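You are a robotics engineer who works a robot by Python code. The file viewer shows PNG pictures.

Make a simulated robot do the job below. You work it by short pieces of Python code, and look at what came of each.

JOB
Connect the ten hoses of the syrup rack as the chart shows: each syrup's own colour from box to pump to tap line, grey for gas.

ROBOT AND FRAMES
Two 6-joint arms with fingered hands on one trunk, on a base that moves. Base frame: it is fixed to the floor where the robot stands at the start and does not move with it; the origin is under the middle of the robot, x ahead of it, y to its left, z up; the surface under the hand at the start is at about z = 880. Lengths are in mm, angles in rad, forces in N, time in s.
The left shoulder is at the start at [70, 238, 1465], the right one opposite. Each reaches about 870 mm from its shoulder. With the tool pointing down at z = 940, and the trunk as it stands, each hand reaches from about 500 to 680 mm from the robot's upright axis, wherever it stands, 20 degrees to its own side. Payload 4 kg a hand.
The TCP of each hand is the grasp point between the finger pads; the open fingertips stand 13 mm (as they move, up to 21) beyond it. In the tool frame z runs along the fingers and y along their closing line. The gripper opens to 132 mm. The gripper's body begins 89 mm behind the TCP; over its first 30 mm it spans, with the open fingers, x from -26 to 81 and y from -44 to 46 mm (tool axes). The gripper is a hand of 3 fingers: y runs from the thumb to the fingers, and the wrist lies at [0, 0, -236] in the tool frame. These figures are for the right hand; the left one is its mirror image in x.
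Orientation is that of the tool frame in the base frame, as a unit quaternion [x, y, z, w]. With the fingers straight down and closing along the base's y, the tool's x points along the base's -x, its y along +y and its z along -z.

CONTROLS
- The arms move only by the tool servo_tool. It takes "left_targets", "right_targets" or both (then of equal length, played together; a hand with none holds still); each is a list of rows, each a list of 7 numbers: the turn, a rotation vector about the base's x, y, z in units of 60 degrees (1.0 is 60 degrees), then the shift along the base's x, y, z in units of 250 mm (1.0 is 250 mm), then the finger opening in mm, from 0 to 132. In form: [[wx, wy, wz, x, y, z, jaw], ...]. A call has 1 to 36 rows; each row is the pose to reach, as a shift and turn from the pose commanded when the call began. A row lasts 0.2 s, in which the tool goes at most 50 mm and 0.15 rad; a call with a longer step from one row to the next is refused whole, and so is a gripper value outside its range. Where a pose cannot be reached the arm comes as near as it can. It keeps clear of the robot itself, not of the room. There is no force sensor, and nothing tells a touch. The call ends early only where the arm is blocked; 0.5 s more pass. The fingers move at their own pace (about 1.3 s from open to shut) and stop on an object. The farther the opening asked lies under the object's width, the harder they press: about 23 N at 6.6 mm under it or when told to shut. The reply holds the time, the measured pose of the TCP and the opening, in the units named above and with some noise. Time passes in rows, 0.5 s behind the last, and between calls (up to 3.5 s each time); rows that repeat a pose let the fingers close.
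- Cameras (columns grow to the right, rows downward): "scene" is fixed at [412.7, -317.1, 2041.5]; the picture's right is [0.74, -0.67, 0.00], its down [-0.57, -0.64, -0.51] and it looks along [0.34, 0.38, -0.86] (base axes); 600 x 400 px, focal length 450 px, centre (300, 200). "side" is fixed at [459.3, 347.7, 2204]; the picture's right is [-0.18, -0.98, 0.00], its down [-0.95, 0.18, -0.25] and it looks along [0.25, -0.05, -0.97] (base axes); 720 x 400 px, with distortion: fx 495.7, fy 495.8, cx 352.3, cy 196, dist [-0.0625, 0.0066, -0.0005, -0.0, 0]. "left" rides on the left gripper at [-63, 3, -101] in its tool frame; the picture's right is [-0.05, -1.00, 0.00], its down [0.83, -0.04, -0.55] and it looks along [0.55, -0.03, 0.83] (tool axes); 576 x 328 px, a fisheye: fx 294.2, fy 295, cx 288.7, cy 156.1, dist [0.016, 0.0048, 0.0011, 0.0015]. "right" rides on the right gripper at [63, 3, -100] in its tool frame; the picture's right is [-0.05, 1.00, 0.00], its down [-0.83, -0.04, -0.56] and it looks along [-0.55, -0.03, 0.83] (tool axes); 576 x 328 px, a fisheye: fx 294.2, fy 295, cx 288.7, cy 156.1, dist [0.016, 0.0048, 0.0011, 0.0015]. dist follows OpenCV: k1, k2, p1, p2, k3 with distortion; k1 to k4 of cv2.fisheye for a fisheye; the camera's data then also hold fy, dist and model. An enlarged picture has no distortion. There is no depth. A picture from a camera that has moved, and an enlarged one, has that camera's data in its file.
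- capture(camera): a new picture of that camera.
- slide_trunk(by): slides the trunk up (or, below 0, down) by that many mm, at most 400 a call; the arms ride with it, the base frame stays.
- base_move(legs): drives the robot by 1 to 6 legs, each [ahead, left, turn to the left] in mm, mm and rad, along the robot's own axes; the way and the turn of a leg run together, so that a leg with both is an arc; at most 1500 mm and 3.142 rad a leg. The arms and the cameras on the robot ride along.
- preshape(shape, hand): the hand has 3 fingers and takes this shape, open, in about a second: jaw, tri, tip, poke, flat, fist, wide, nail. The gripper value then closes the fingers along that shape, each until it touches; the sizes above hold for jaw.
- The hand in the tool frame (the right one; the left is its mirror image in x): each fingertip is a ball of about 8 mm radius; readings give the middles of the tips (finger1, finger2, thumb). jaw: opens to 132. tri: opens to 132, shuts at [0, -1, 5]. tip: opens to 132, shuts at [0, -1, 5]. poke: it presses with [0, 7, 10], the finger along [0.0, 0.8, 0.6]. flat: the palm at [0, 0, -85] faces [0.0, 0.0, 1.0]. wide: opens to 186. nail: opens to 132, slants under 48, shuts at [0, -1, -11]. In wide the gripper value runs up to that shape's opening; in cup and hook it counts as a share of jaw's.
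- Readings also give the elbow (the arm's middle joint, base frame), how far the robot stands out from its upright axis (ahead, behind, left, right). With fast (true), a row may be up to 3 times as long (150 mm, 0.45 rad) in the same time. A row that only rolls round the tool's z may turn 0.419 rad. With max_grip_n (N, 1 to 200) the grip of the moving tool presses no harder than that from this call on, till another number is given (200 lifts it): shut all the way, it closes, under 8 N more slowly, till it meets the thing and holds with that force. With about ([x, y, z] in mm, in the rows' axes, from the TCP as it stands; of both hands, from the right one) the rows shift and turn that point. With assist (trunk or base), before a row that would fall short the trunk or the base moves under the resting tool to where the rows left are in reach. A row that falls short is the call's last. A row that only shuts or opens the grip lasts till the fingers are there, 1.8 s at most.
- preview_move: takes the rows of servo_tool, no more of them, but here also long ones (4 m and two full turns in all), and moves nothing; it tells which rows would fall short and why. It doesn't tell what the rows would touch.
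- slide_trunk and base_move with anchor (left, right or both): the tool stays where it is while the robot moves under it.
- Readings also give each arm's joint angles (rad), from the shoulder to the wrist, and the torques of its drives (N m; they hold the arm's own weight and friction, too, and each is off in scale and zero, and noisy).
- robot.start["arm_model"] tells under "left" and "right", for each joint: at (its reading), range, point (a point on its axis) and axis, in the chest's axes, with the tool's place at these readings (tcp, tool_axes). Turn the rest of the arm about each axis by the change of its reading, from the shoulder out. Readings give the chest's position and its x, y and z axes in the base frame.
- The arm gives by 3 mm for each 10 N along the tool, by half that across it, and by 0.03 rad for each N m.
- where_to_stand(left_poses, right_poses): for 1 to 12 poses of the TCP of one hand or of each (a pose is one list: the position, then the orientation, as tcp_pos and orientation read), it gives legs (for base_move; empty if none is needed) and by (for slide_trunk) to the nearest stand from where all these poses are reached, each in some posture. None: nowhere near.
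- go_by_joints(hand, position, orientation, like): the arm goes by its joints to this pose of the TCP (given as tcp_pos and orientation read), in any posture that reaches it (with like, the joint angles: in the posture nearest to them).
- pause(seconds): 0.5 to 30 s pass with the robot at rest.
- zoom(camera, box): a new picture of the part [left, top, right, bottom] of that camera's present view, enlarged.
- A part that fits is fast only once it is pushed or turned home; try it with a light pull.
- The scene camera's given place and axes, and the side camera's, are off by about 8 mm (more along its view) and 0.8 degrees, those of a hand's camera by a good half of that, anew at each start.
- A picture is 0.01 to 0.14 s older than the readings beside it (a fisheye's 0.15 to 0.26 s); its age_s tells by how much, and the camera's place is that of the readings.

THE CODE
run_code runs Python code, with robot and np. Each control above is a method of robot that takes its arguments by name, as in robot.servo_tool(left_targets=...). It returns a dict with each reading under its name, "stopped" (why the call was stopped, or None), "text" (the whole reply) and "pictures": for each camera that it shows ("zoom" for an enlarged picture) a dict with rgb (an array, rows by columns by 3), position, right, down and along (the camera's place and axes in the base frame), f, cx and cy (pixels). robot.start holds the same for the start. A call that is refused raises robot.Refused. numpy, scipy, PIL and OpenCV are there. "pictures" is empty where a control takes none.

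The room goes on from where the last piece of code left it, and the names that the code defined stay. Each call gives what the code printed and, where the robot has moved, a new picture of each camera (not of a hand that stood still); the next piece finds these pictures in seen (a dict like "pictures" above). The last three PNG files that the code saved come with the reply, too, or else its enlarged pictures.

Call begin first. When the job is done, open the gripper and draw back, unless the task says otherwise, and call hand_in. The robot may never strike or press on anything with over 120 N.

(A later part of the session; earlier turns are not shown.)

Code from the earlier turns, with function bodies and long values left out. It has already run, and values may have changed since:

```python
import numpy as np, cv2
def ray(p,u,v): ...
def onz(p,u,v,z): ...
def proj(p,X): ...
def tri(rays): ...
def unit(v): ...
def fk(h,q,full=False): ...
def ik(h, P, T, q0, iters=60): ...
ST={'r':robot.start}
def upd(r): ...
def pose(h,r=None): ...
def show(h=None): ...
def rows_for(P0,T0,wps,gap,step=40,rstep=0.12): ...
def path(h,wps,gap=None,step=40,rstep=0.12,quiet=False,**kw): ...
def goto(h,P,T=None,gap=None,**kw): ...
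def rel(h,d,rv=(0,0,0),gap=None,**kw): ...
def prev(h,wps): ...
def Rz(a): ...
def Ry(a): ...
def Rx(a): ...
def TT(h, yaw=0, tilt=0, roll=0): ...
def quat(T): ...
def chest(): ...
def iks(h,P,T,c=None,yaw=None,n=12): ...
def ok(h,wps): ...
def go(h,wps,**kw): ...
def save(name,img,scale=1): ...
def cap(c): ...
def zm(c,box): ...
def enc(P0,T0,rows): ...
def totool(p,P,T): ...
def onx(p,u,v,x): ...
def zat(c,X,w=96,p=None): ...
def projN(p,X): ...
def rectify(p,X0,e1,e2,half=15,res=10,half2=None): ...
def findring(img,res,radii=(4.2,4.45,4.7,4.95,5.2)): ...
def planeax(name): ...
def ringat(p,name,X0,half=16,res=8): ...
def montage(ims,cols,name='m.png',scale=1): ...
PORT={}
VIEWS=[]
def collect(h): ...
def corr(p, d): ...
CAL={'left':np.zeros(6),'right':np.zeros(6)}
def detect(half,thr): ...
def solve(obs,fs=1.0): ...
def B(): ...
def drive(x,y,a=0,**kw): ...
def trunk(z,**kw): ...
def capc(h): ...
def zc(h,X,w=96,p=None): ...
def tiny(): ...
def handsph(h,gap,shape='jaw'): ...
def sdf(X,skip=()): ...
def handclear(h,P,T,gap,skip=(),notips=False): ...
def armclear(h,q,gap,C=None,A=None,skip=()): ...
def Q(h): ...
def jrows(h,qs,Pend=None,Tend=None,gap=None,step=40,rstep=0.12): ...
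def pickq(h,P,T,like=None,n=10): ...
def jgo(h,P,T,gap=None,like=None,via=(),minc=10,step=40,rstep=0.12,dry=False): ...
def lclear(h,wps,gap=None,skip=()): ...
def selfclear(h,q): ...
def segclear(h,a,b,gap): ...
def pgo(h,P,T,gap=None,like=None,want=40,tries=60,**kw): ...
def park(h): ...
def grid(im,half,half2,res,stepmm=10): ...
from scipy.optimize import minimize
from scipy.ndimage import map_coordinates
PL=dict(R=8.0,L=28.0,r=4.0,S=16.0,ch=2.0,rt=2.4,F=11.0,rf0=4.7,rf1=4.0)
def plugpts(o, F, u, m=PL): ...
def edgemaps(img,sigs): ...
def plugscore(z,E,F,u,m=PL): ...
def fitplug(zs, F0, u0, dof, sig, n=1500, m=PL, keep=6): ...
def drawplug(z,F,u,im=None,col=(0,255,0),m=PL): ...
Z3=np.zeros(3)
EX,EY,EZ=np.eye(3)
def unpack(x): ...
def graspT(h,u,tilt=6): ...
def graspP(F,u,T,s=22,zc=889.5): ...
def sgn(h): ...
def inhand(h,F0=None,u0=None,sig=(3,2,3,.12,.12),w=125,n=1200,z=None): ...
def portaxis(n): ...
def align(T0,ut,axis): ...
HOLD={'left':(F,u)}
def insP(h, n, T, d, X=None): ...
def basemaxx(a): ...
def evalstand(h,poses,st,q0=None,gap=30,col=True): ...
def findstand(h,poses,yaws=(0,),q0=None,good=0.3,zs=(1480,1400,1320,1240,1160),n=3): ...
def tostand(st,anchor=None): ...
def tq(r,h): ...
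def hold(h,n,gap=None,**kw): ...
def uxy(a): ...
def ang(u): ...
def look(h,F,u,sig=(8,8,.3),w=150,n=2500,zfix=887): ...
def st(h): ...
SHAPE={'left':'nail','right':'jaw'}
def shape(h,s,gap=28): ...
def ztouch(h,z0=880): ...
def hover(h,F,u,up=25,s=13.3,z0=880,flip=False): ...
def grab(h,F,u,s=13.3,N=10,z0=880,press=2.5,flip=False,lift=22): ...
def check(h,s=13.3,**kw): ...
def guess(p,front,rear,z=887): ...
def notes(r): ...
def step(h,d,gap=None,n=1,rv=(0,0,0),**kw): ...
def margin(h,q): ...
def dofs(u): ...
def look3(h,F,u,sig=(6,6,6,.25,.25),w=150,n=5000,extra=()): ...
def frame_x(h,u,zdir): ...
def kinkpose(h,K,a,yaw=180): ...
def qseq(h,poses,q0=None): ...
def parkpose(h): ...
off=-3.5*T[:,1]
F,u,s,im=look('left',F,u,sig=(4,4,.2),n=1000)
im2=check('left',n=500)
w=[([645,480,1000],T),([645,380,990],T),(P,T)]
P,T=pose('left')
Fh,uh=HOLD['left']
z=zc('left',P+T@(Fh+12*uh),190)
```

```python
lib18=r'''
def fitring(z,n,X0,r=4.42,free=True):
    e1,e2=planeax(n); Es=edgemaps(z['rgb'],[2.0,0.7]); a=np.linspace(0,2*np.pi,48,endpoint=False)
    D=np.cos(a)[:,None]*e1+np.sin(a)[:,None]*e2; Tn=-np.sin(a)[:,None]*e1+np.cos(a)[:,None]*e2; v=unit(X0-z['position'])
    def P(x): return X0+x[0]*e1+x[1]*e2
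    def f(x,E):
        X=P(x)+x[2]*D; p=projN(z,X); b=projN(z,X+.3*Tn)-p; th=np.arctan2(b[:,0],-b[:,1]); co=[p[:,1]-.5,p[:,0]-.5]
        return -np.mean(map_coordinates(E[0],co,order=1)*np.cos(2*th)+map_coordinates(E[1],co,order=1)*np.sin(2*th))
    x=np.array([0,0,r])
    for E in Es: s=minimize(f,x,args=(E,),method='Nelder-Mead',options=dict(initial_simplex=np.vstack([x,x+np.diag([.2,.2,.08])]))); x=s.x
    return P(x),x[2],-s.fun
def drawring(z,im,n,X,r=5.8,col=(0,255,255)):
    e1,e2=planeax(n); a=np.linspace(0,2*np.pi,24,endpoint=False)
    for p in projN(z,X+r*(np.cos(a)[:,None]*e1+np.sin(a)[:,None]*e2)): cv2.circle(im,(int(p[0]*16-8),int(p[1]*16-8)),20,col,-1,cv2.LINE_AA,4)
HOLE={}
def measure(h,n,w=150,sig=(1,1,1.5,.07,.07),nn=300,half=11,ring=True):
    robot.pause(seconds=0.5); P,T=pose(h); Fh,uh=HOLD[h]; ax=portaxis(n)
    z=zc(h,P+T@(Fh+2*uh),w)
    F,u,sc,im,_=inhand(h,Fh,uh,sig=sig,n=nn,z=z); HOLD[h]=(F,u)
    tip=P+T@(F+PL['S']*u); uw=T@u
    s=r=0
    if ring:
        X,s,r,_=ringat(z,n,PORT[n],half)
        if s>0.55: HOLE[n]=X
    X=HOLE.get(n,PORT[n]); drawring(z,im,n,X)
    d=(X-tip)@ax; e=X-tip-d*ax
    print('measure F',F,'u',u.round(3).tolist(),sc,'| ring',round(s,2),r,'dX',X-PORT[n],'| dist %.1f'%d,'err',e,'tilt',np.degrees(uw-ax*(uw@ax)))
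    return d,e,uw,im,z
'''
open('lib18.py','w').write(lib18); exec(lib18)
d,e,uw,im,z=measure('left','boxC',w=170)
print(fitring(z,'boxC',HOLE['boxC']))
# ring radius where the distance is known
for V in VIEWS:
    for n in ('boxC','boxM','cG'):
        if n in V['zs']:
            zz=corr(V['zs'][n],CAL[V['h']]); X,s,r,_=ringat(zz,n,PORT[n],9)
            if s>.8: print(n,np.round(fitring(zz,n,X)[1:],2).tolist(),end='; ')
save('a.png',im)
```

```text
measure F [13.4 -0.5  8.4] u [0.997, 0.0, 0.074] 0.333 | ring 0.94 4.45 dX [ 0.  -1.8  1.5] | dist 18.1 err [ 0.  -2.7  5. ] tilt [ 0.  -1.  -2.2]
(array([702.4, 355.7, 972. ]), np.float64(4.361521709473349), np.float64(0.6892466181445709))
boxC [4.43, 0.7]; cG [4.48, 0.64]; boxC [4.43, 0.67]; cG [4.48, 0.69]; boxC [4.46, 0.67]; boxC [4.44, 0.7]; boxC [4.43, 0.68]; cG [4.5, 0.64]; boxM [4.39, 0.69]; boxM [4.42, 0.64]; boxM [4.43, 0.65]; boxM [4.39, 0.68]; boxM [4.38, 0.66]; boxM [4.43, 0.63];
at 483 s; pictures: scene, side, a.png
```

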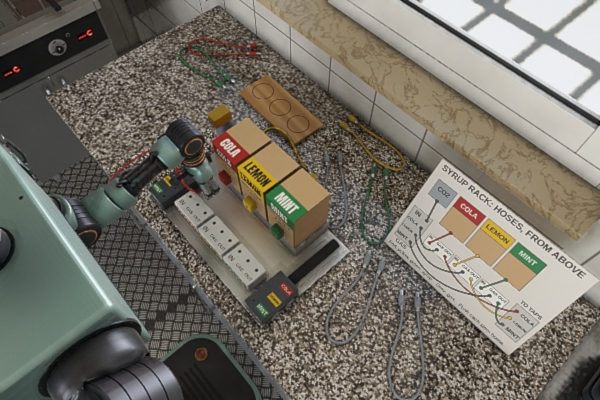

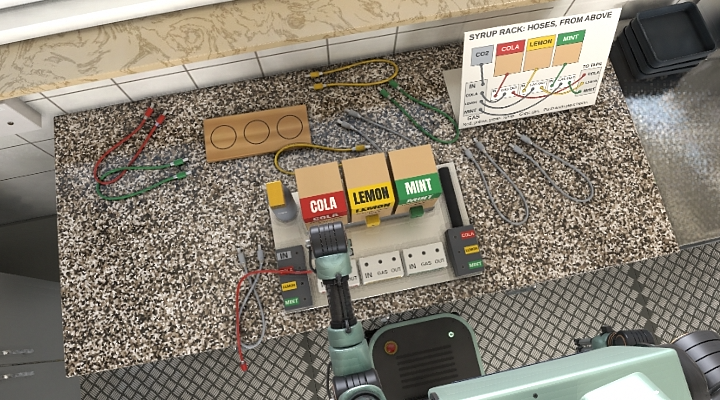

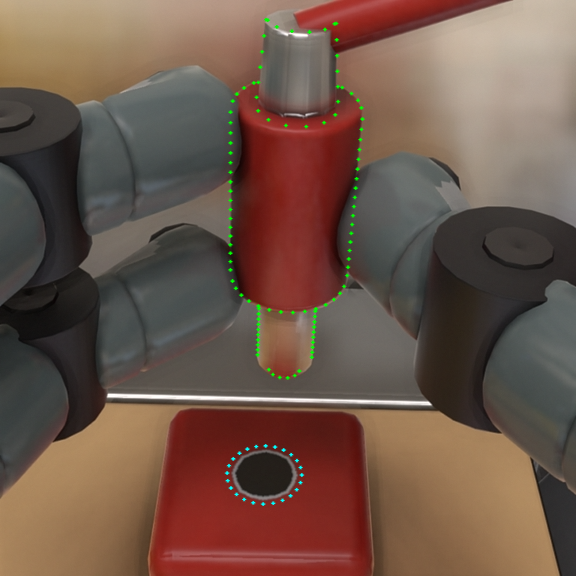

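```python
def servo(h,dv,n=None,tol=0.5,it=3):
    # relative move, checked against the readings
    P0,_=pose(h); goal=P0+np.array(dv,float)
    for k in range(it):
        e=goal-pose(h)[0]
        if np.linalg.norm(e)<tol: break
        step(h,e*(1 if k==0 else 0.7),n=max(1,int(np.linalg.norm(e)/5)) if k==0 else 1)
    return goal-pose(h)[0]
print(servo('left',[14.5,-2.7,2.2]))
d,e,uw,im,z=measure('left','boxC',w=150)
print(fitring(z,'boxC',HOLE['boxC'])); st('left')
save('a.png',im)
```

```text
[-0.6 -2.4  0.4]
measure F [13.3  1.9  8.1] u [0.999, 0.003, 0.039] 0.326 | ring 0.75 4.7 dX [ 0.  -2.4  1.9] | dist 3.1 err [ 0.  -0.4  2.8] tilt [ 0.  -1.  -0.3]
(array([702.4, 355.1, 972.2]), np.float64(4.380483149082745), np.float64(0.517655474997741))
  t 484.7 gap 12.9 [[-12.3, 12.8, 4.1], [11.7, 13.2, 4.9], [-0.1, -14.8, 4.6]]
at 485 s; pictures: scene, left, side, a.png
```

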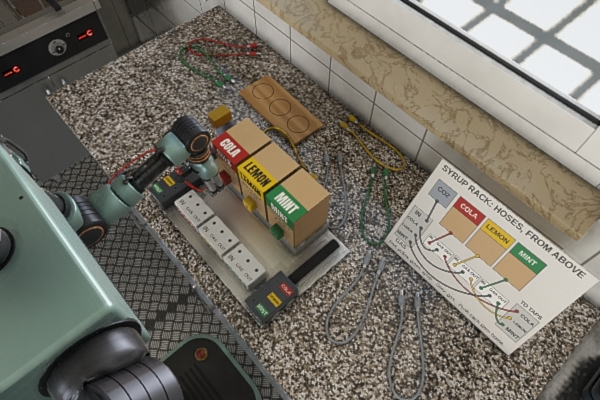

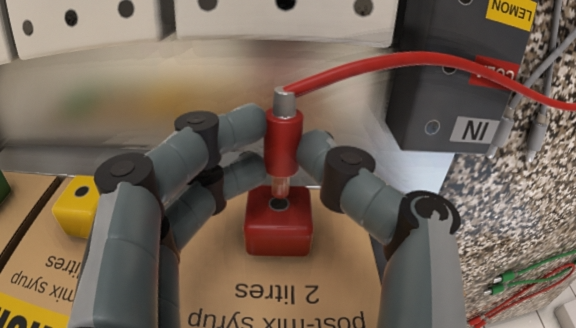

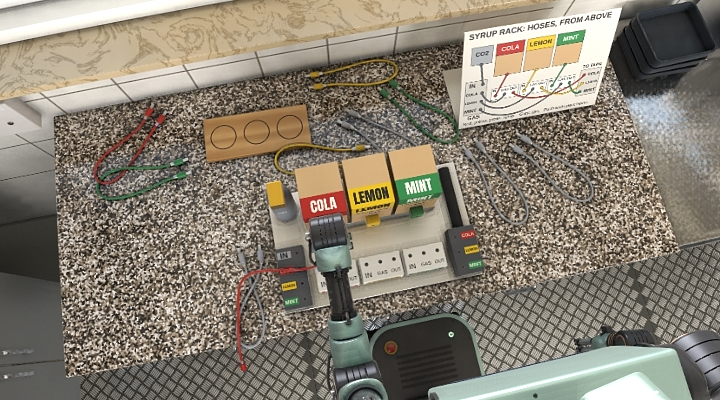

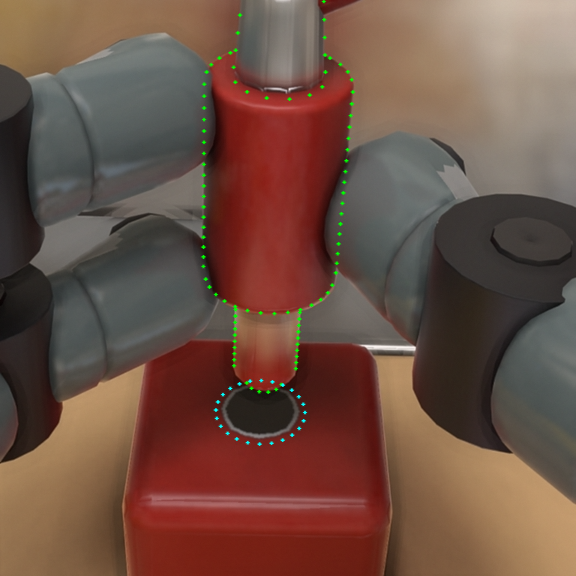

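```python
if not hasattr(robot,'_p0'):
    import types
def wait(s=0.6): return upd(robot.pause(seconds=s))
for fn in ('lib14.py','lib15.py','lib17.py','lib18.py'):
    t=open(fn).read().replace('robot.pause(seconds=0.5)','wait()'); open(fn,'w').write(t)
_H,_S=dict(HOLE),dict(SHAPE)
for fn in ('lib14.py','lib15.py','lib17.py','lib18.py'): exec(open(fn).read())
HOLE.update(_H); SHAPE.update(_S)
def servo(h,dv,tol=0.6,it=3):
    P0,_=pose(h); goal=P0+np.array(dv,float)
    for k in range(it):
        e=goal-pose(h)[0]
        if np.linalg.norm(e)<tol: break
        step(h,e,n=max(1,int(np.linalg.norm(e)/5))); a=pose(h)[0]; wait(0.7); print('   servo',e,'->',goal-a,goal-pose(h)[0])
    return goal-pose(h)[0]
d,e,uw,im,z=measure('left','boxC',w=150)
print(pose('left')[0]); st('left'); tiny()
```

```text
measure F [13.2  1.9  8.3] u [0.999, 0.003, 0.04] 0.391 | ring 0.76 4.7 dX [ 0.  -2.3  1.8] | dist 3.1 err [ 0.  -0.3  2.6] tilt [ 0.  -1.  -0.3]
[668.2 357.4 977.6]
  t 485.8 gap 12.9 [[-12.3, 12.8, 4.1], [11.7, 13.2, 4.9], [-0.1, -14.8, 4.6]]
at 486 s; pictures: scene, side, t.png
```

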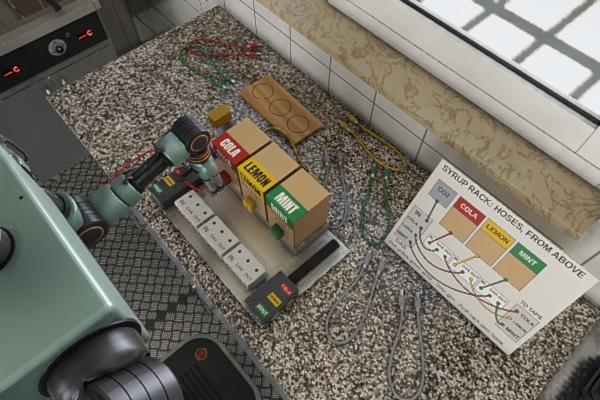

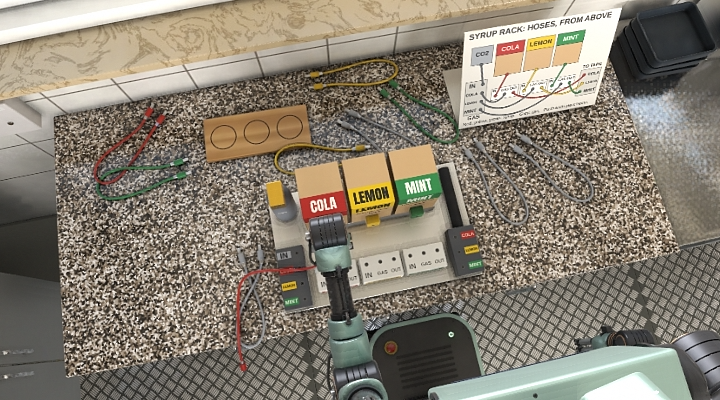

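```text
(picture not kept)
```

```python
for V in VIEWS:
    h=V['h']; P,T=pose(h,V['r']); c=totool(V['p'],P,T); print(h,c['position'],np.round(c['along'],4).tolist(),np.round(c['right'],4).tolist())
for i in range(3):
    r=wait(.5); p=cap('left'); P,T=pose('left'); c=totool(p,P,T); print(P,c['position'],np.round(c['along'],4).tolist(),np.round(c['right'],4).tolist(),r['left_joint angles'])
    C,A=chest(); print('   fk',C+A@fk('left',Q('left'))[0])
tiny()
```

```text
left [-63.7   2.2 -98.2] [0.5552, -0.0289, 0.8312] [-0.0517, -0.9986, -0.0001]
left [-62.7   3.  -99.5] [0.5527, -0.0332, 0.8327] [-0.0576, -0.9983, -0.0016]
left [-63.4   2.4 -99. ] [0.5558, -0.0262, 0.8309] [-0.0498, -0.9988, 0.0018]
left [ -64.3    3.  -100.2] [0.5539, -0.0266, 0.8322] [-0.0517, -0.9987, 0.0025]
left [-63.5   4.8 -99.8] [0.5552, -0.0302, 0.8312] [-0.0538, -0.9986, -0.0004]
left [-65.2   3.2 -99. ] [0.5554, -0.0307, 0.8309] [-0.055, -0.9985, -0.0001]
right [ 61.6   1.3 -98.5] [-0.5561, -0.0314, 0.8305] [-0.0532, 0.9986, 0.0023]
right [ 64.    3.1 -99.7] [-0.5543, -0.0326, 0.8316] [-0.0566, 0.9984, 0.0015]
right [  60.9    2.1 -100.8] [-0.5533, -0.0269, 0.8326] [-0.0473, 0.9989, 0.0008]
right [ 63.    1.7 -99.3] [-0.5541, -0.0289, 0.8319] [-0.0533, 0.9985, -0.0007]
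right [ 63.5   2.4 -98.9] [-0.5567, -0.0307, 0.8301] [-0.0549, 0.9985, 0.0002]
right [ 60.1   3.  -99.9] [-0.5559, -0.0283, 0.8307] [-0.052, 0.9987, -0.0009]
right [  62.5    1.3 -100.7] [-0.5556, -0.0284, 0.8309] [-0.0534, 0.9986, -0.0016]
[668.2 357.4 977.5] [-62.7   5.7 -99.2] [0.5568, -0.0276, 0.8302] [-0.0496, -0.9988, -0.0] [0.086, 0.07, 0.0, 1.744, 0.072, -1.789, -1.58]
   fk [665.3 354.3 980.6]
[668.2 357.4 977.5] [-62.7   5.7 -99.2] [0.5568, -0.0276, 0.8302] [-0.0496, -0.9988, -0.0] [0.086, 0.07, 0.0, 1.744, 0.072, -1.789, -1.58]
   fk [665.3 354.3 980.6]
[668.2 357.4 977.6] [-62.7   5.6 -99.1] [0.5569, -0.0276, 0.8302] [-0.0496, -0.9988, -0.0001] [0.086, 0.07, 0.0, 1.744, 0.072, -1.789, -1.58]
   fk [665.3 354.3 980.6]
at 487 s; pictures: scene, side, t.png
```

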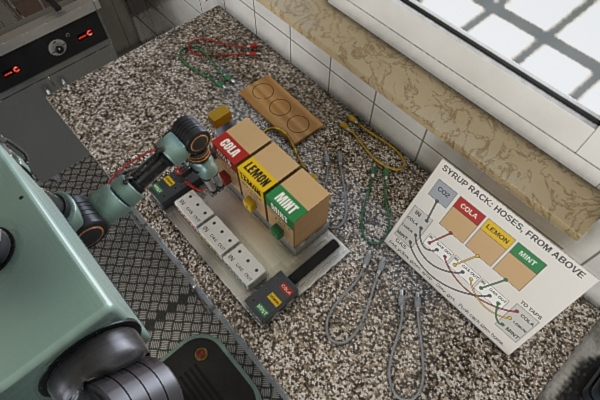

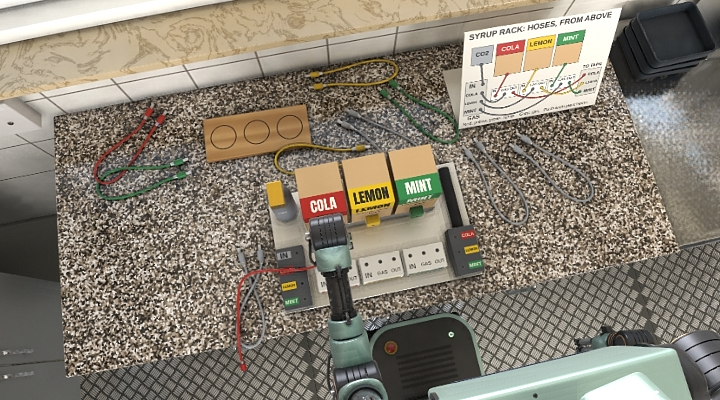

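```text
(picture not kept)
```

```python
lib19=r'''
def _mount(pos,right,along):
    a=unit(along); r=unit(np.array(right)-(np.array(right)@a)*a); return np.array(pos,float),np.array([r,np.cross(a,r),a]).T
MOUNT={'left':_mount([-63.4,2.8,-99.6],[-.0528,-.9986,0],[.555,-.0291,.8313]),'right':_mount([62.6,2.4,-99.7],[-.0528,.9986,0],[-.555,-.0291,.8313])}
def cpose(h,p):
    R=np.array([p['right'],p['down'],p['along']]).T; U,_,V=np.linalg.svd(R); T=U@V@MOUNT[h][1].T
    return np.array(p['position'])-T@MOUNT[h][0],T
def setpose(h,p):
    P,T=cpose(h,p); ST['r']=dict(ST['r']); ST['r'][h+'_tcp_pos']=P.tolist(); ST['r'][h+'_orientation']=quat(T); return P,T
def capc(h):
    p=cap(h); q=corr(p,CAL[h])
    if h in MOUNT: q['tool']=setpose(h,p)
    return q
def zc(h,X,w=96,p=None):
    z=zat(h,X,w,p or capc(h)); q=corr(z,CAL[h])
    if h in MOUNT: q['tool']=setpose(h,z)
    return q
def inhand(h,F0,u0,sig=(3,2,3,.12,.12),w=125,n=1200,z=None):
    P,T=pose(h); F0=np.array(F0,float)
    z=z or zc(h,P+T@(F0-8*u0),w); zt=totool(z,*z['tool'])
    F,u,sc=fitplug(zt,F0,u0,[(EX,Z3),(EY,Z3),(EZ,Z3),(Z3,EY),(Z3,EZ)],sig,n=n,keep=5)
    return F,u,sc,drawplug(zt,F,u),z
def measure(h,n,w=150,sig=(1,1,1.5,.07,.07),nn=300,half=11,ring=True):
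    wait(); P,T=pose(h); Fh,uh=HOLD[h]; ax=portaxis(n)
    z=zc(h,P+T@(Fh+2*uh),w); P,T=z['tool']
    F,u,sc,im,_=inhand(h,Fh,uh,sig=sig,n=nn,z=z); HOLD[h]=(F,u)
    tip=P+T@(F+PL['S']*u); uw=T@u
    s=r=0
    if ring:
        X,s,r,_=ringat(z,n,HOLE.get(n,PORT[n]),half)
        if s>0.55: HOLE[n]=X
    X=HOLE.get(n,PORT[n]); drawring(z,im,n,X)
    d=(X-tip)@ax; e=X-tip-d*ax
    o=z['position']; v=tip-o; on=o+v*((X-o)@ax)/(v@ax)
    print('P',P,'F',F,'u',u.round(3).tolist(),sc,'| ring',round(s,2),'dX',X-PORT[n],'| dist %.1f'%d,'err',e,'if touching',X-on,'tilt',np.degrees(uw-ax*(uw@ax)))
    return d,e,uw,im,z
def grab(h,F,u,s=13.3,N=10,z0=880,press=3,flip=False,lift=22):
    P,T=hover(h,F,u,0,s,z0,flip); capc(h)
    r=go(h,[(P+[0,0,9],T),(P-[0,0,press],T)],step=8) if press<4 else path(h,[(P+[0,0,9],T),(P-[0,0,press],T)],step=8)
    a=capc(h)['tool'][0]
    r=hold(h,6,gap=0,max_grip_n=N); g0=r[h+'_finger_gap']
    r=step(h,[0,0,lift],n=3); print('grab: down',a,'want',P,'gap',g0,r[h+'_finger_gap'],r[h+'_fingertips'])
'''
open('lib19.py','w').write(lib19); exec(lib19)
HOLD['left']=(np.array([12.5,-1,7.8]),unit([1,0,.04]))
d,e,uw,im0,z=measure('left','boxC')
step('left',[0,e[1],1.0]); step('left',[6,0,0],n=3)
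d,e,uw,im1,z=measure('left','boxC',ring=False); st('left')
montage([im0,im1],2)
```

```text
P [669.1 354.5 977.4] F [12.3 -1.2  8.1] u [0.999, 0.0, 0.04] 0.393 | ring 0.75 dX [ 0.  -2.3  1.7] | dist 3.1 err [ 0.  -0.3  2.6] if touching [ 0.  -0.3  5.9] tilt [ 0.  -1.  -0.2]
P [674.4 355.2 980.8] F [12.3 -1.4  8. ] u [1.0, -0.009, 0.03] 0.396 | ring 0 dX [ 0.  -2.3  1.7] | dist -2.2 err [ 0.  -1.4 -1.2] if touching [ 0.  -1.3 -3.6] tilt [ 0.  -0.5  0.5]
  t 490.2 gap 13.2 [[-11.7, 13.1, 3.7], [11.9, 12.7, 3.7], [-0.1, -14.8, 4.6]]
at 490 s; pictures: scene, left, side, m.png
```

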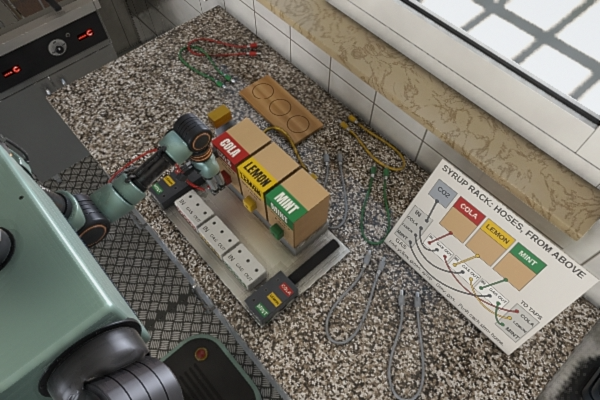

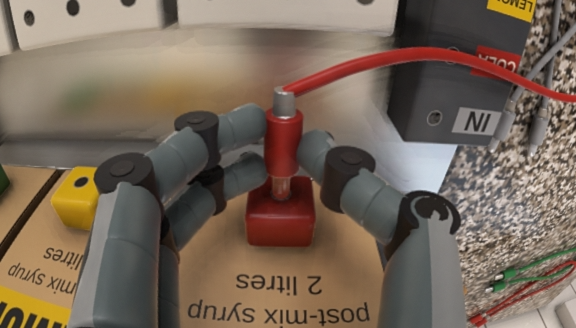

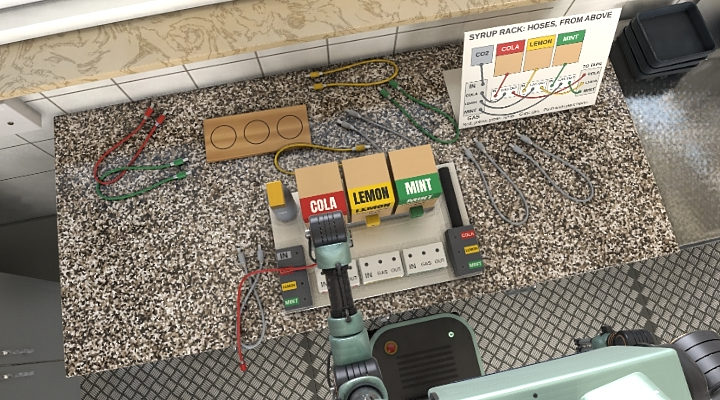

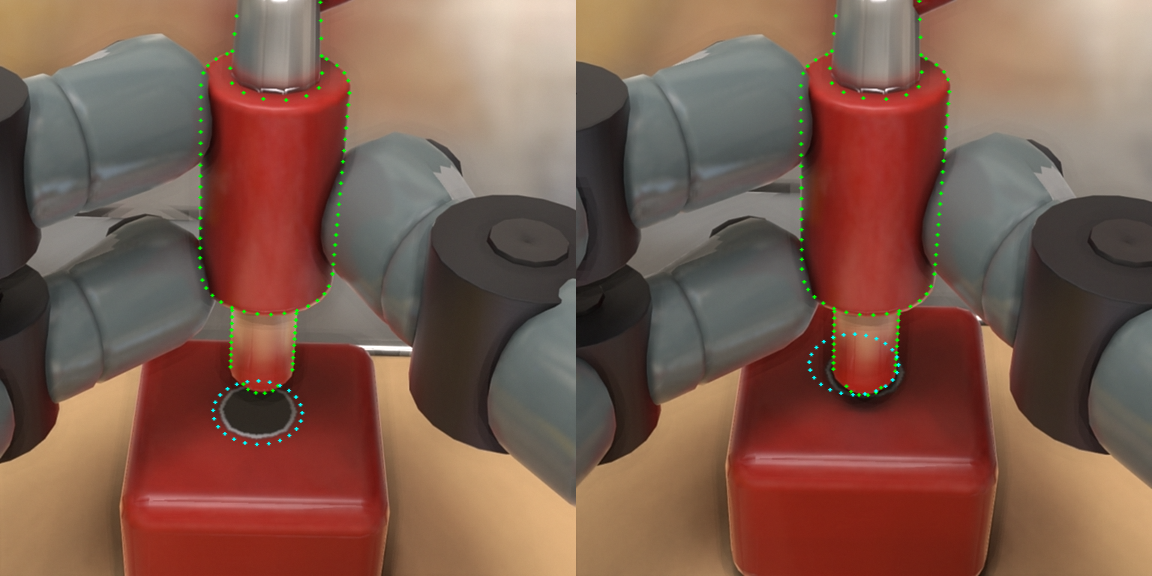

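```python
def shot(h,w=150,ahead=2):
    wait(); P,T=pose(h); Fh,uh=HOLD[h]; return zc(h,P+T@(Fh+ahead*uh),w)
r=step('left',[4,0,0],n=2); print(tq(r,'left')); z0=shot('left')
r=step('left',[4,0,0],n=2); print(tq(r,'left')); z1=shot('left'); st('left')
print(z0['tool'][0],z1['tool'][0])
montage([z0['rgb'],z1['rgb']],2)
```

```text
[9.4, 0.2, 0.3, 6.2, 0.0, 0.3, -0.0]
[9.9, 0.9, -0.1, 6.4, 0.2, 0.8, -0.0]
  t 493.2 gap 0.0 [[-12.1, 4.3, 6.1], [12.1, 4.7, 4.7], [-0.4, -5.8, 4.1]]
[678.2 355.6 978.1] [683.2 355.4 979.9]
at 494 s; pictures: scene, left, side, m.png
```

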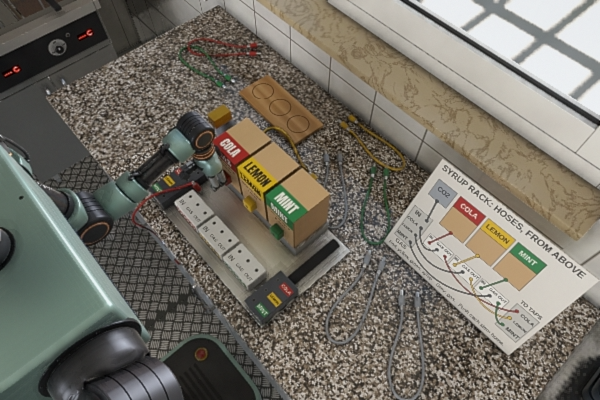

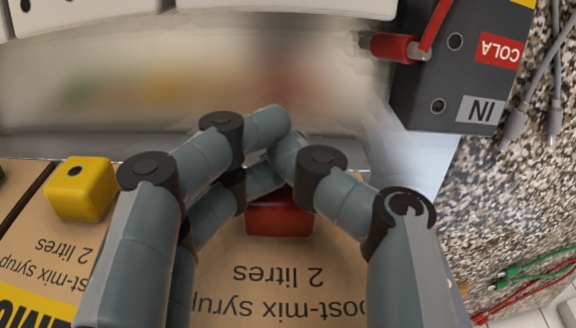

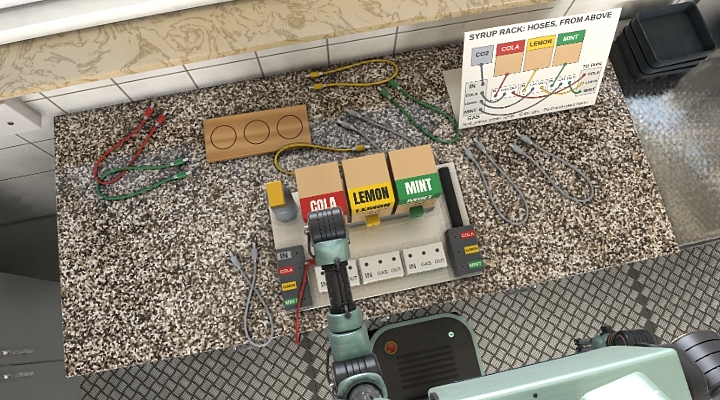

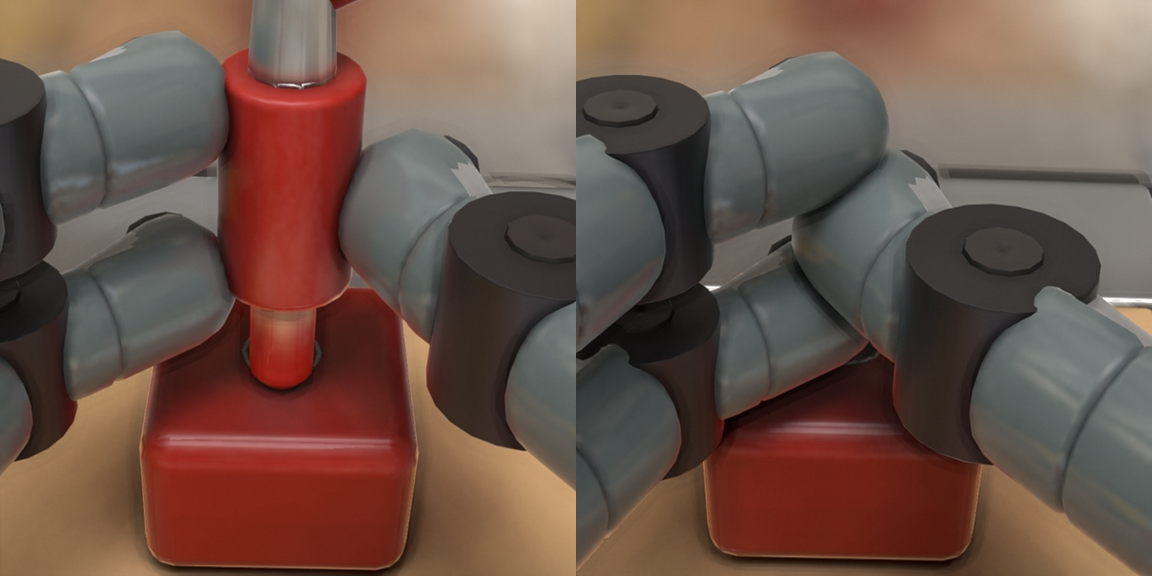

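```python
for k in PL: PL[k]*=0.986
step('left',[-30,0,10],n=3)
go('left',[([600,420,1040],TT('left',0,10))],gap=60)
p=capc('left'); z0=zc('left',[620,430,920],300,p); 
go('left',[([420,430,1000],TT('left',0,0))]); 
p1=capc('left')
montage([z0['rgb'],p1['rgb']],2)
```

```text
at 505 s; pictures: scene, left, side, m.png
```

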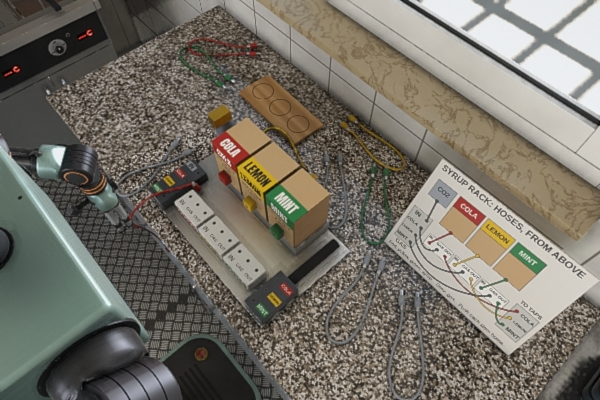

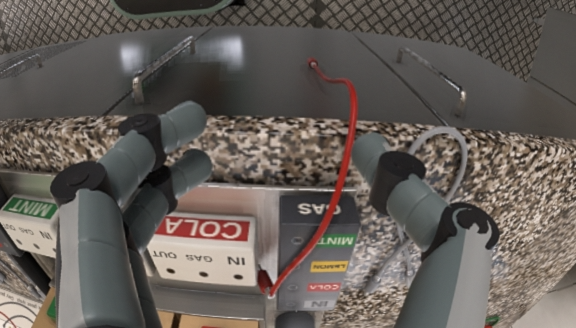

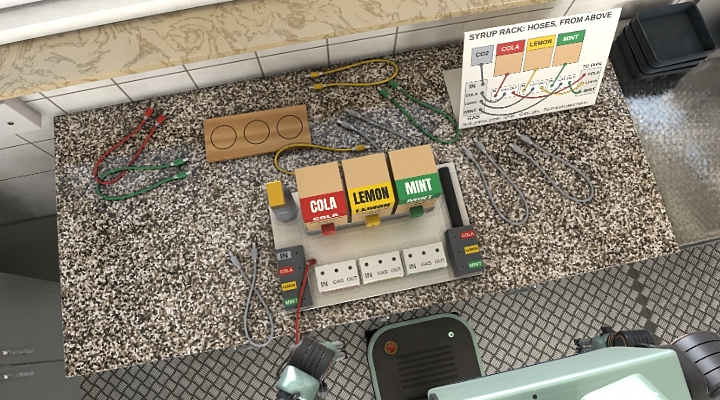

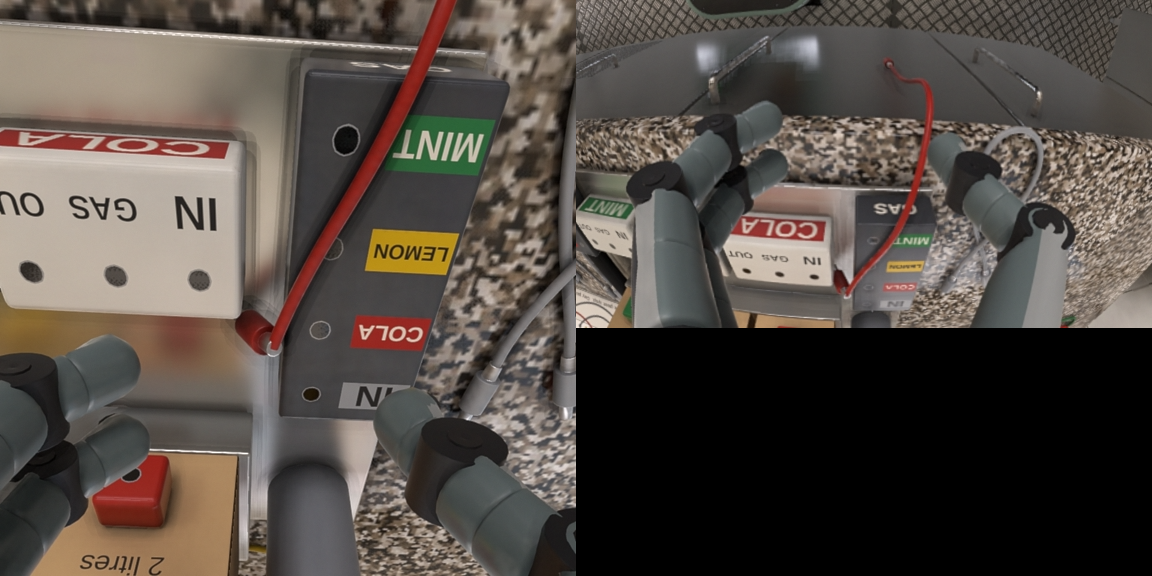

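```python
lib20=r'''
def cmask(img,col):
    hsv=cv2.cvtColor(np.ascontiguousarray(img),cv2.COLOR_RGB2HSV).astype(int); H,S,V=hsv[...,0],hsv[...,1],hsv[...,2]
    if col=='red': return ((H<6)|(H>172))&(S>130)&(V>60)
    if col=='yellow': return (H>17)&(H<32)&(S>160)&(V>90)
    if col=='green': return (H>55)&(H<85)&(S>90)&(V>40)
def curvetri(p1,uv,p2,poly):
    o,d=ray(p1,*uv); poly=np.array(poly,float); best=None
    for a,b in zip(poly[:-1],poly[1:]):
        for s in np.linspace(0,1,30):
            X,e=tri([(o,d),ray(p2,*(a+(b-a)*s))])
            if best is None or e[0]<best[1]: best=(X,e[0])
    X=best[0]; return o+d*((X-o)@d),best[1]
'''
open('lib20.py','w').write(lib20); exec(lib20)
go('left',[([440,470,1010],TT('left',0,10))]); wait(); p1=capc('left')
zC=corr(zm('scene',[105,160,215,250]),CAL['scene'])
zH=zc('left',[490,460,900],260,p1)
montage([zC['rgb'],zH['rgb']],2)
```

```text
PREVIEW: left hand would fall short: row 1 (row 1: the arm can't take that pose from this posture; short by 30.0 mm and 0.105 rad; the last pose is in reach with the trunk moved by -550.0 mm; with assist the robot looks for a place from which the rows are in reach)
Traceback (most recent call last):
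  File "code73", line 17, in <module>
    go('left',[([440,470,1010],TT('left',0,10))]); wait(); p1=capc('left')
    ~~^^^^^^^^^^^^^^^^^^^^^^^^^^^^^^^^^^^^^^^^^^^
RuntimeError: preview fails
at 505 s; pictures: scene, side
```

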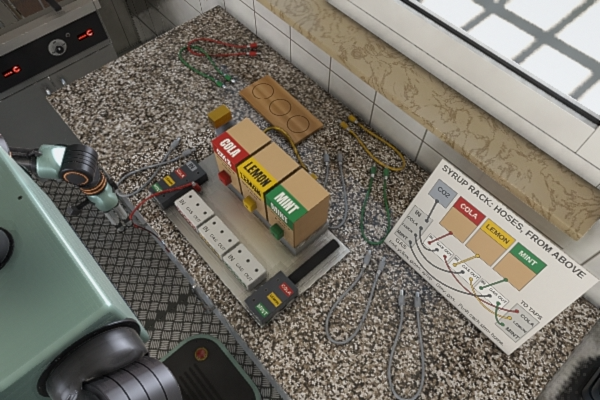

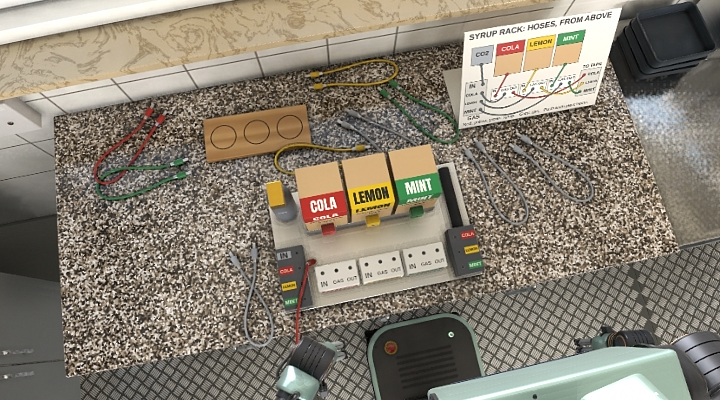

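```python
drive(60,220,0,anchor='left'); wait(); p1=capc('left'); show('left')
zC=corr(zm('scene',[105,160,215,250]),CAL['scene'])
zH=zc('left',[490,460,900],260,p1)
montage([zC['rgb'],zH['rgb']],2)
```

```text
base [58.1, 214.8, 0.02] None
left P [419.8 423.3 998.6] x [1.0, -0.002, 0.002] z [0.002, 0.003, -1.0] gap 60.0 q [-0.13, -0.17, 0.0, 2.04, -0.18, -1.9, -1.67]
base [58.1, 214.7, 0.02] chest [56.2, 214.2, 1479.1] t 510.4 stopped None
at 510 s; pictures: scene, right, left, side, m.png
```

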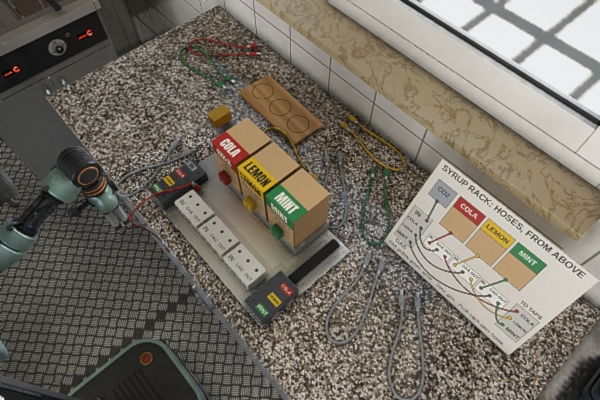

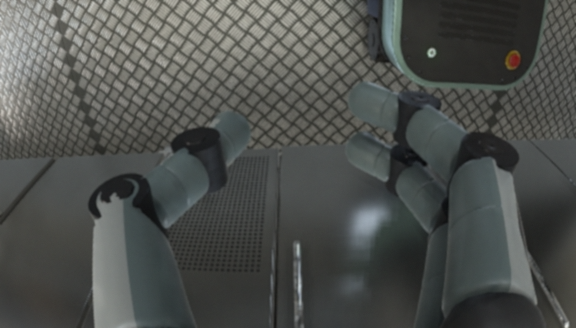

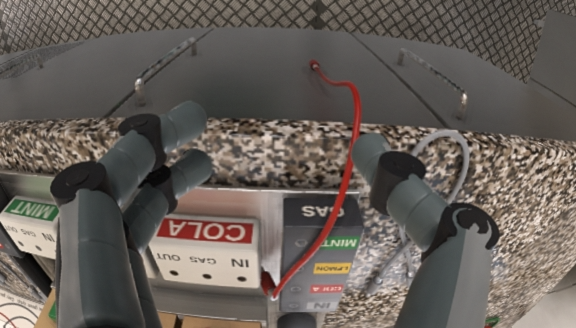

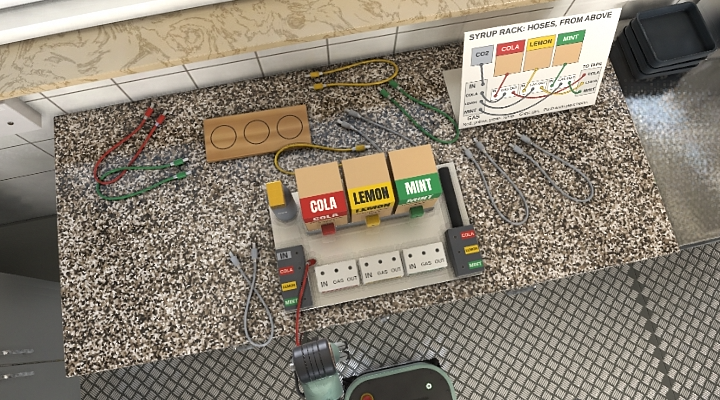

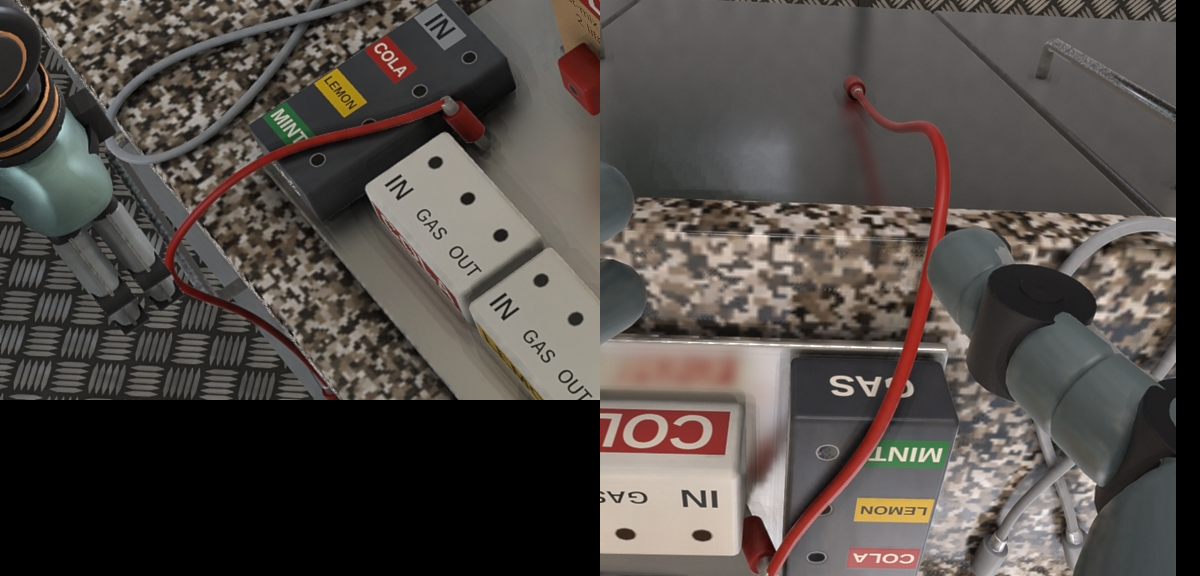

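```python
poly=[(445,104),(400,120),(340,136),(272,155),(225,187),(190,220),(170,258),(180,285)]
pts=[curvetri(zH,uv,zC,poly) for uv in [(245,475),(288,408),(314,340),(330,270),(341,200)]]
for X,e in pts: print(X,e)
c=pts[2][0]; t=unit(pts[1][0]-pts[3][0]); print(t)
T=frame_x('left',t,[0,0,-1]); P=c-3*T[:,2]; print(handclear('left',P,T,30))
go('left',[(P-50*T[:,2],T),(P,T)],gap=30,step=15)
wait(); z=zc('left',c,170); ct=totool(z,*z['tool']); im=z['rgb'].copy()
for x in (-30,-15,0,15,30):
    for y in (-3,3): cv2.circle(im,tuple(int(v) for v in proj(ct,[x,y,3])),2,(0,255,0),-1)
save('a.png',im)
```

```text
[528.8 448.4 963.5] 0.1
[520.5 466.1 938.5] 0.11
[498.6 475.3 923.6] 0.12
[475.8 480.5 908.6] 0.15
[457.3 486.5 884.6] 0.2
[ 0.8 -0.3  0.5]
(20.8, 'gas', [-0.0, -23.0, 4.0])
at 513 s; pictures: scene, left, side, a.png
```

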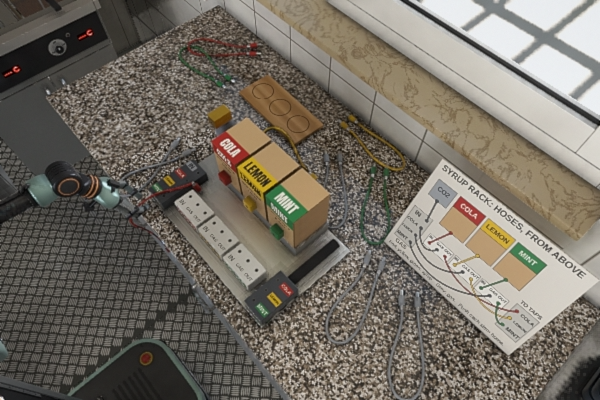

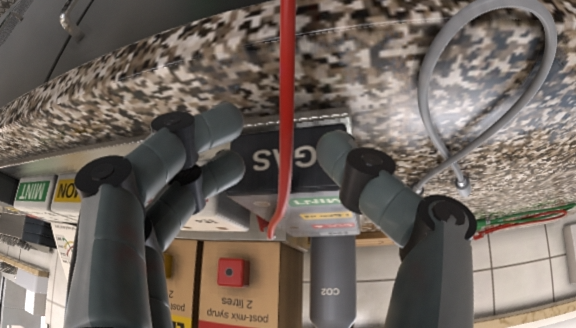

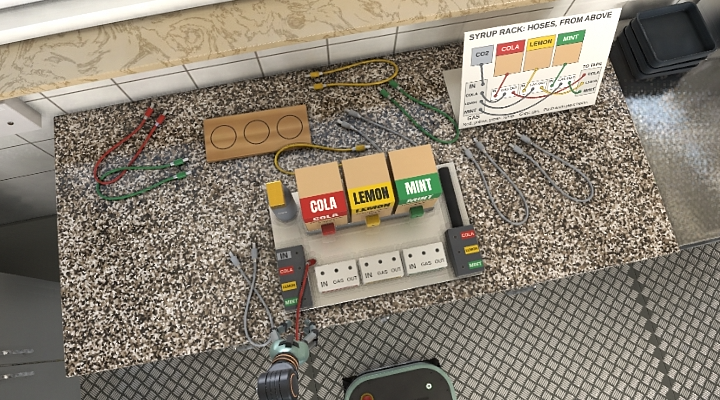

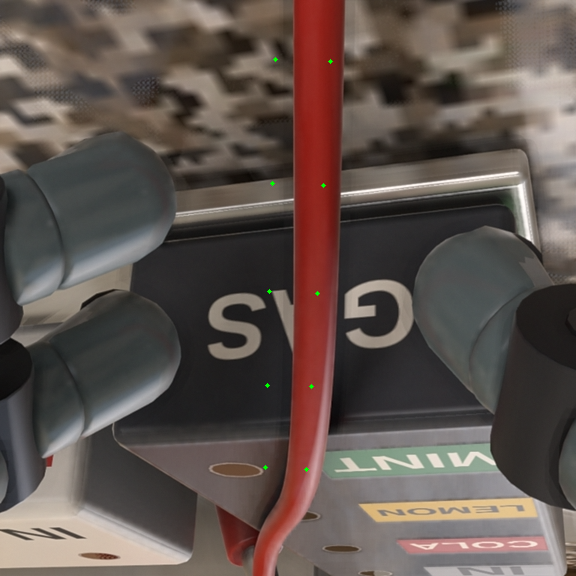

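```python
P,T=pose('left'); step('left',T@[0,-2.5,9],n=2)
r=hold('left',6,gap=0,max_grip_n=12); st('left')
z0=zc('left',P+T@[0,0,12],170)
step('left',[-10,0,35],n=4); wait(); st('left')
save('a.png',z0['rgb'],.6)
```

```text
t 516.3 gap 0.0 [[-11.6, 5.5, 5.9], [11.6, 4.9, 6.0], [-0.2, -9.5, 4.8]]
  t 518.5 gap 0.0 [[-11.6, 5.5, 5.9], [11.6, 4.9, 6.0], [-0.2, -9.5, 4.8]]
at 519 s; pictures: scene, left, side, a.png
```

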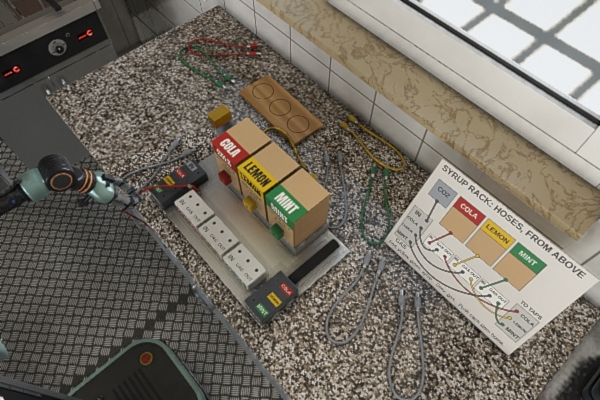

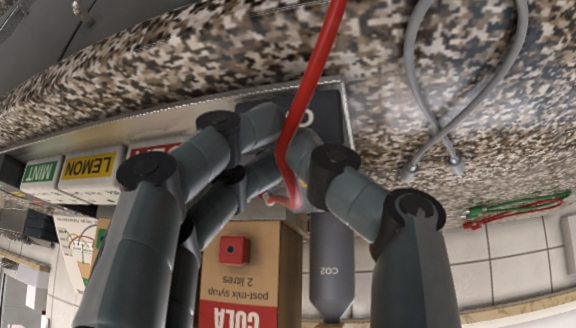

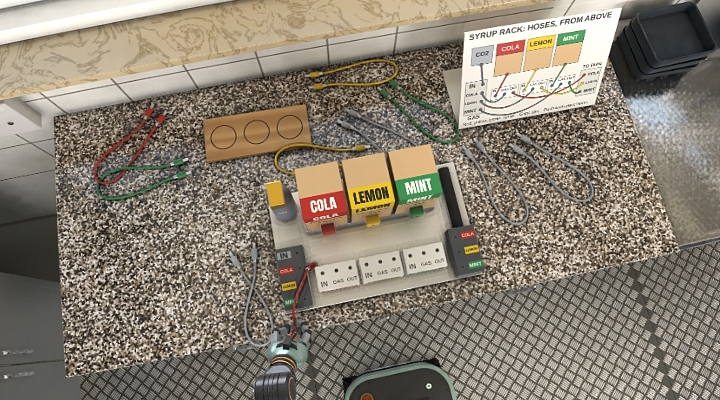

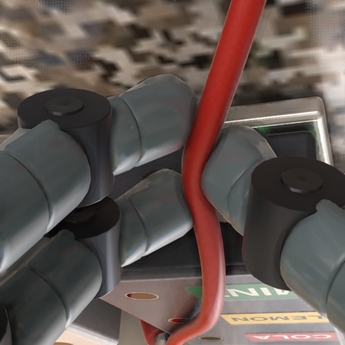

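```python
go('left',[([510,470,1080],TT('left',-10,45))],step=25); st('left')
go('left',[([600,520,1250],TT('left',0,60))],step=25); wait(1)
s0=zm('scene',[40,20,260,240])
drive(100,480,0); wait(1); show('left')
s1=zm('scene',[40,20,260,240])
montage([s0['rgb'],s1['rgb']],2)
```

```text
t 520.3 gap 0.0 [[-11.6, 5.5, 5.9], [12.5, 4.6, 6.1], [0.0, -8.8, 5.2]]
base [94.9, 485.3, 0.026] None
left P [ 641.6  788.4 1250.4] x [0.502, 0.004, 0.865] z [0.865, 0.0, -0.502] gap 0.0 q [-0.01, 0.51, 0.0, 2.34, 0.28, -1.23, -1.22]
base [94.9, 485.1, 0.026] chest [97.8, 482.6, 1479.6] t 529.5 stopped None
at 530 s; pictures: scene, right, left, side, m.png
```

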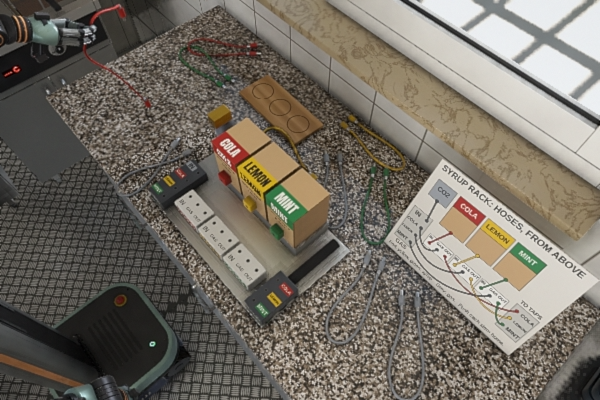

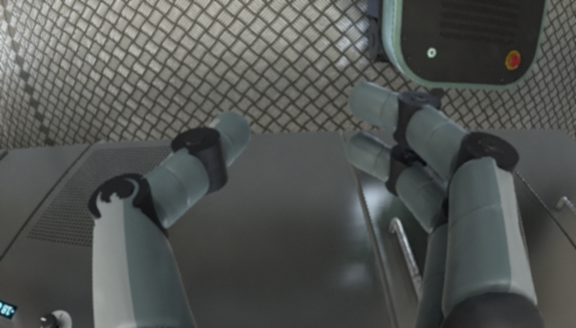

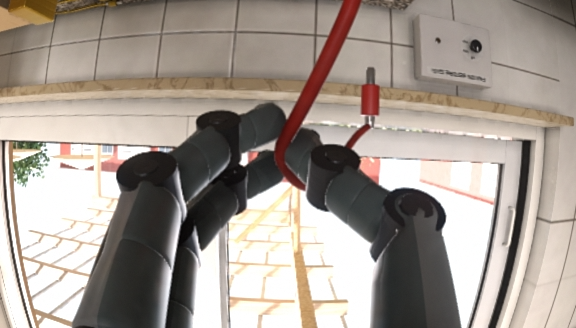

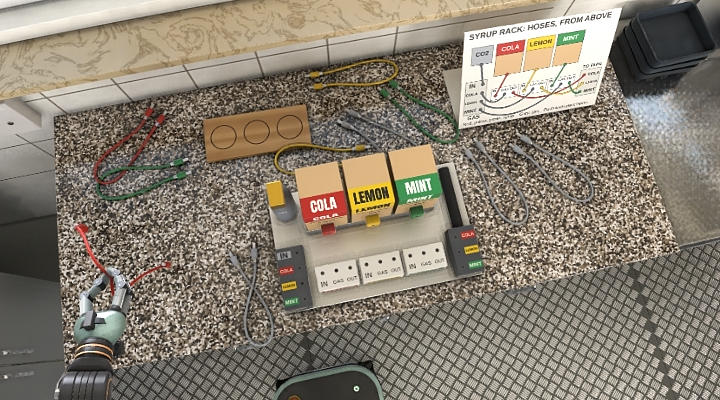

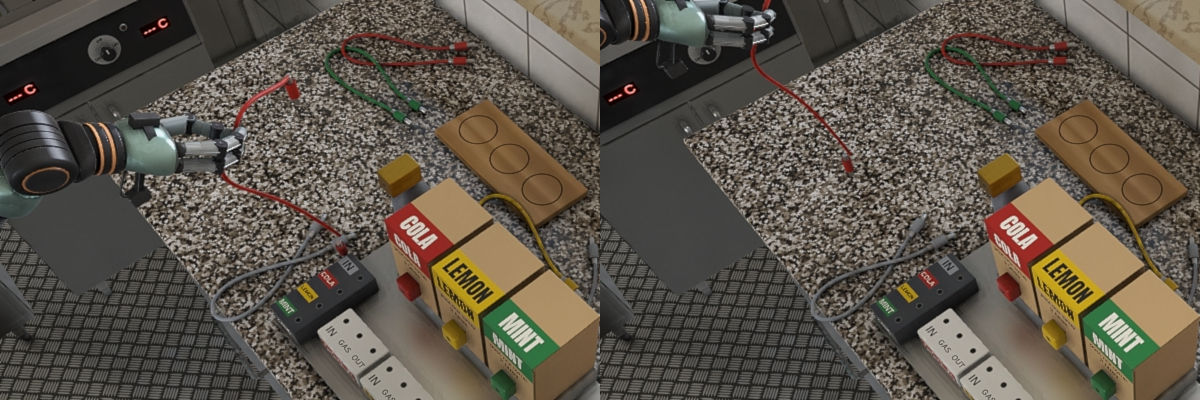

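```python
go('left',[([700,720,1180],TT('left',0,50)),([640,800,1020],TT('left',0,25)),([590,830,915],TT('left',0,5))],step=25)
hold('left',3,gap=50); go('left',[([560,830,1000],TT('left',0,15))])
zS=corr(zm('side',[80,200,290,370]),CAL['side']); save('a.png',zS['rgb'])
```

```text
at 542 s; pictures: scene, left, side, a.png
```

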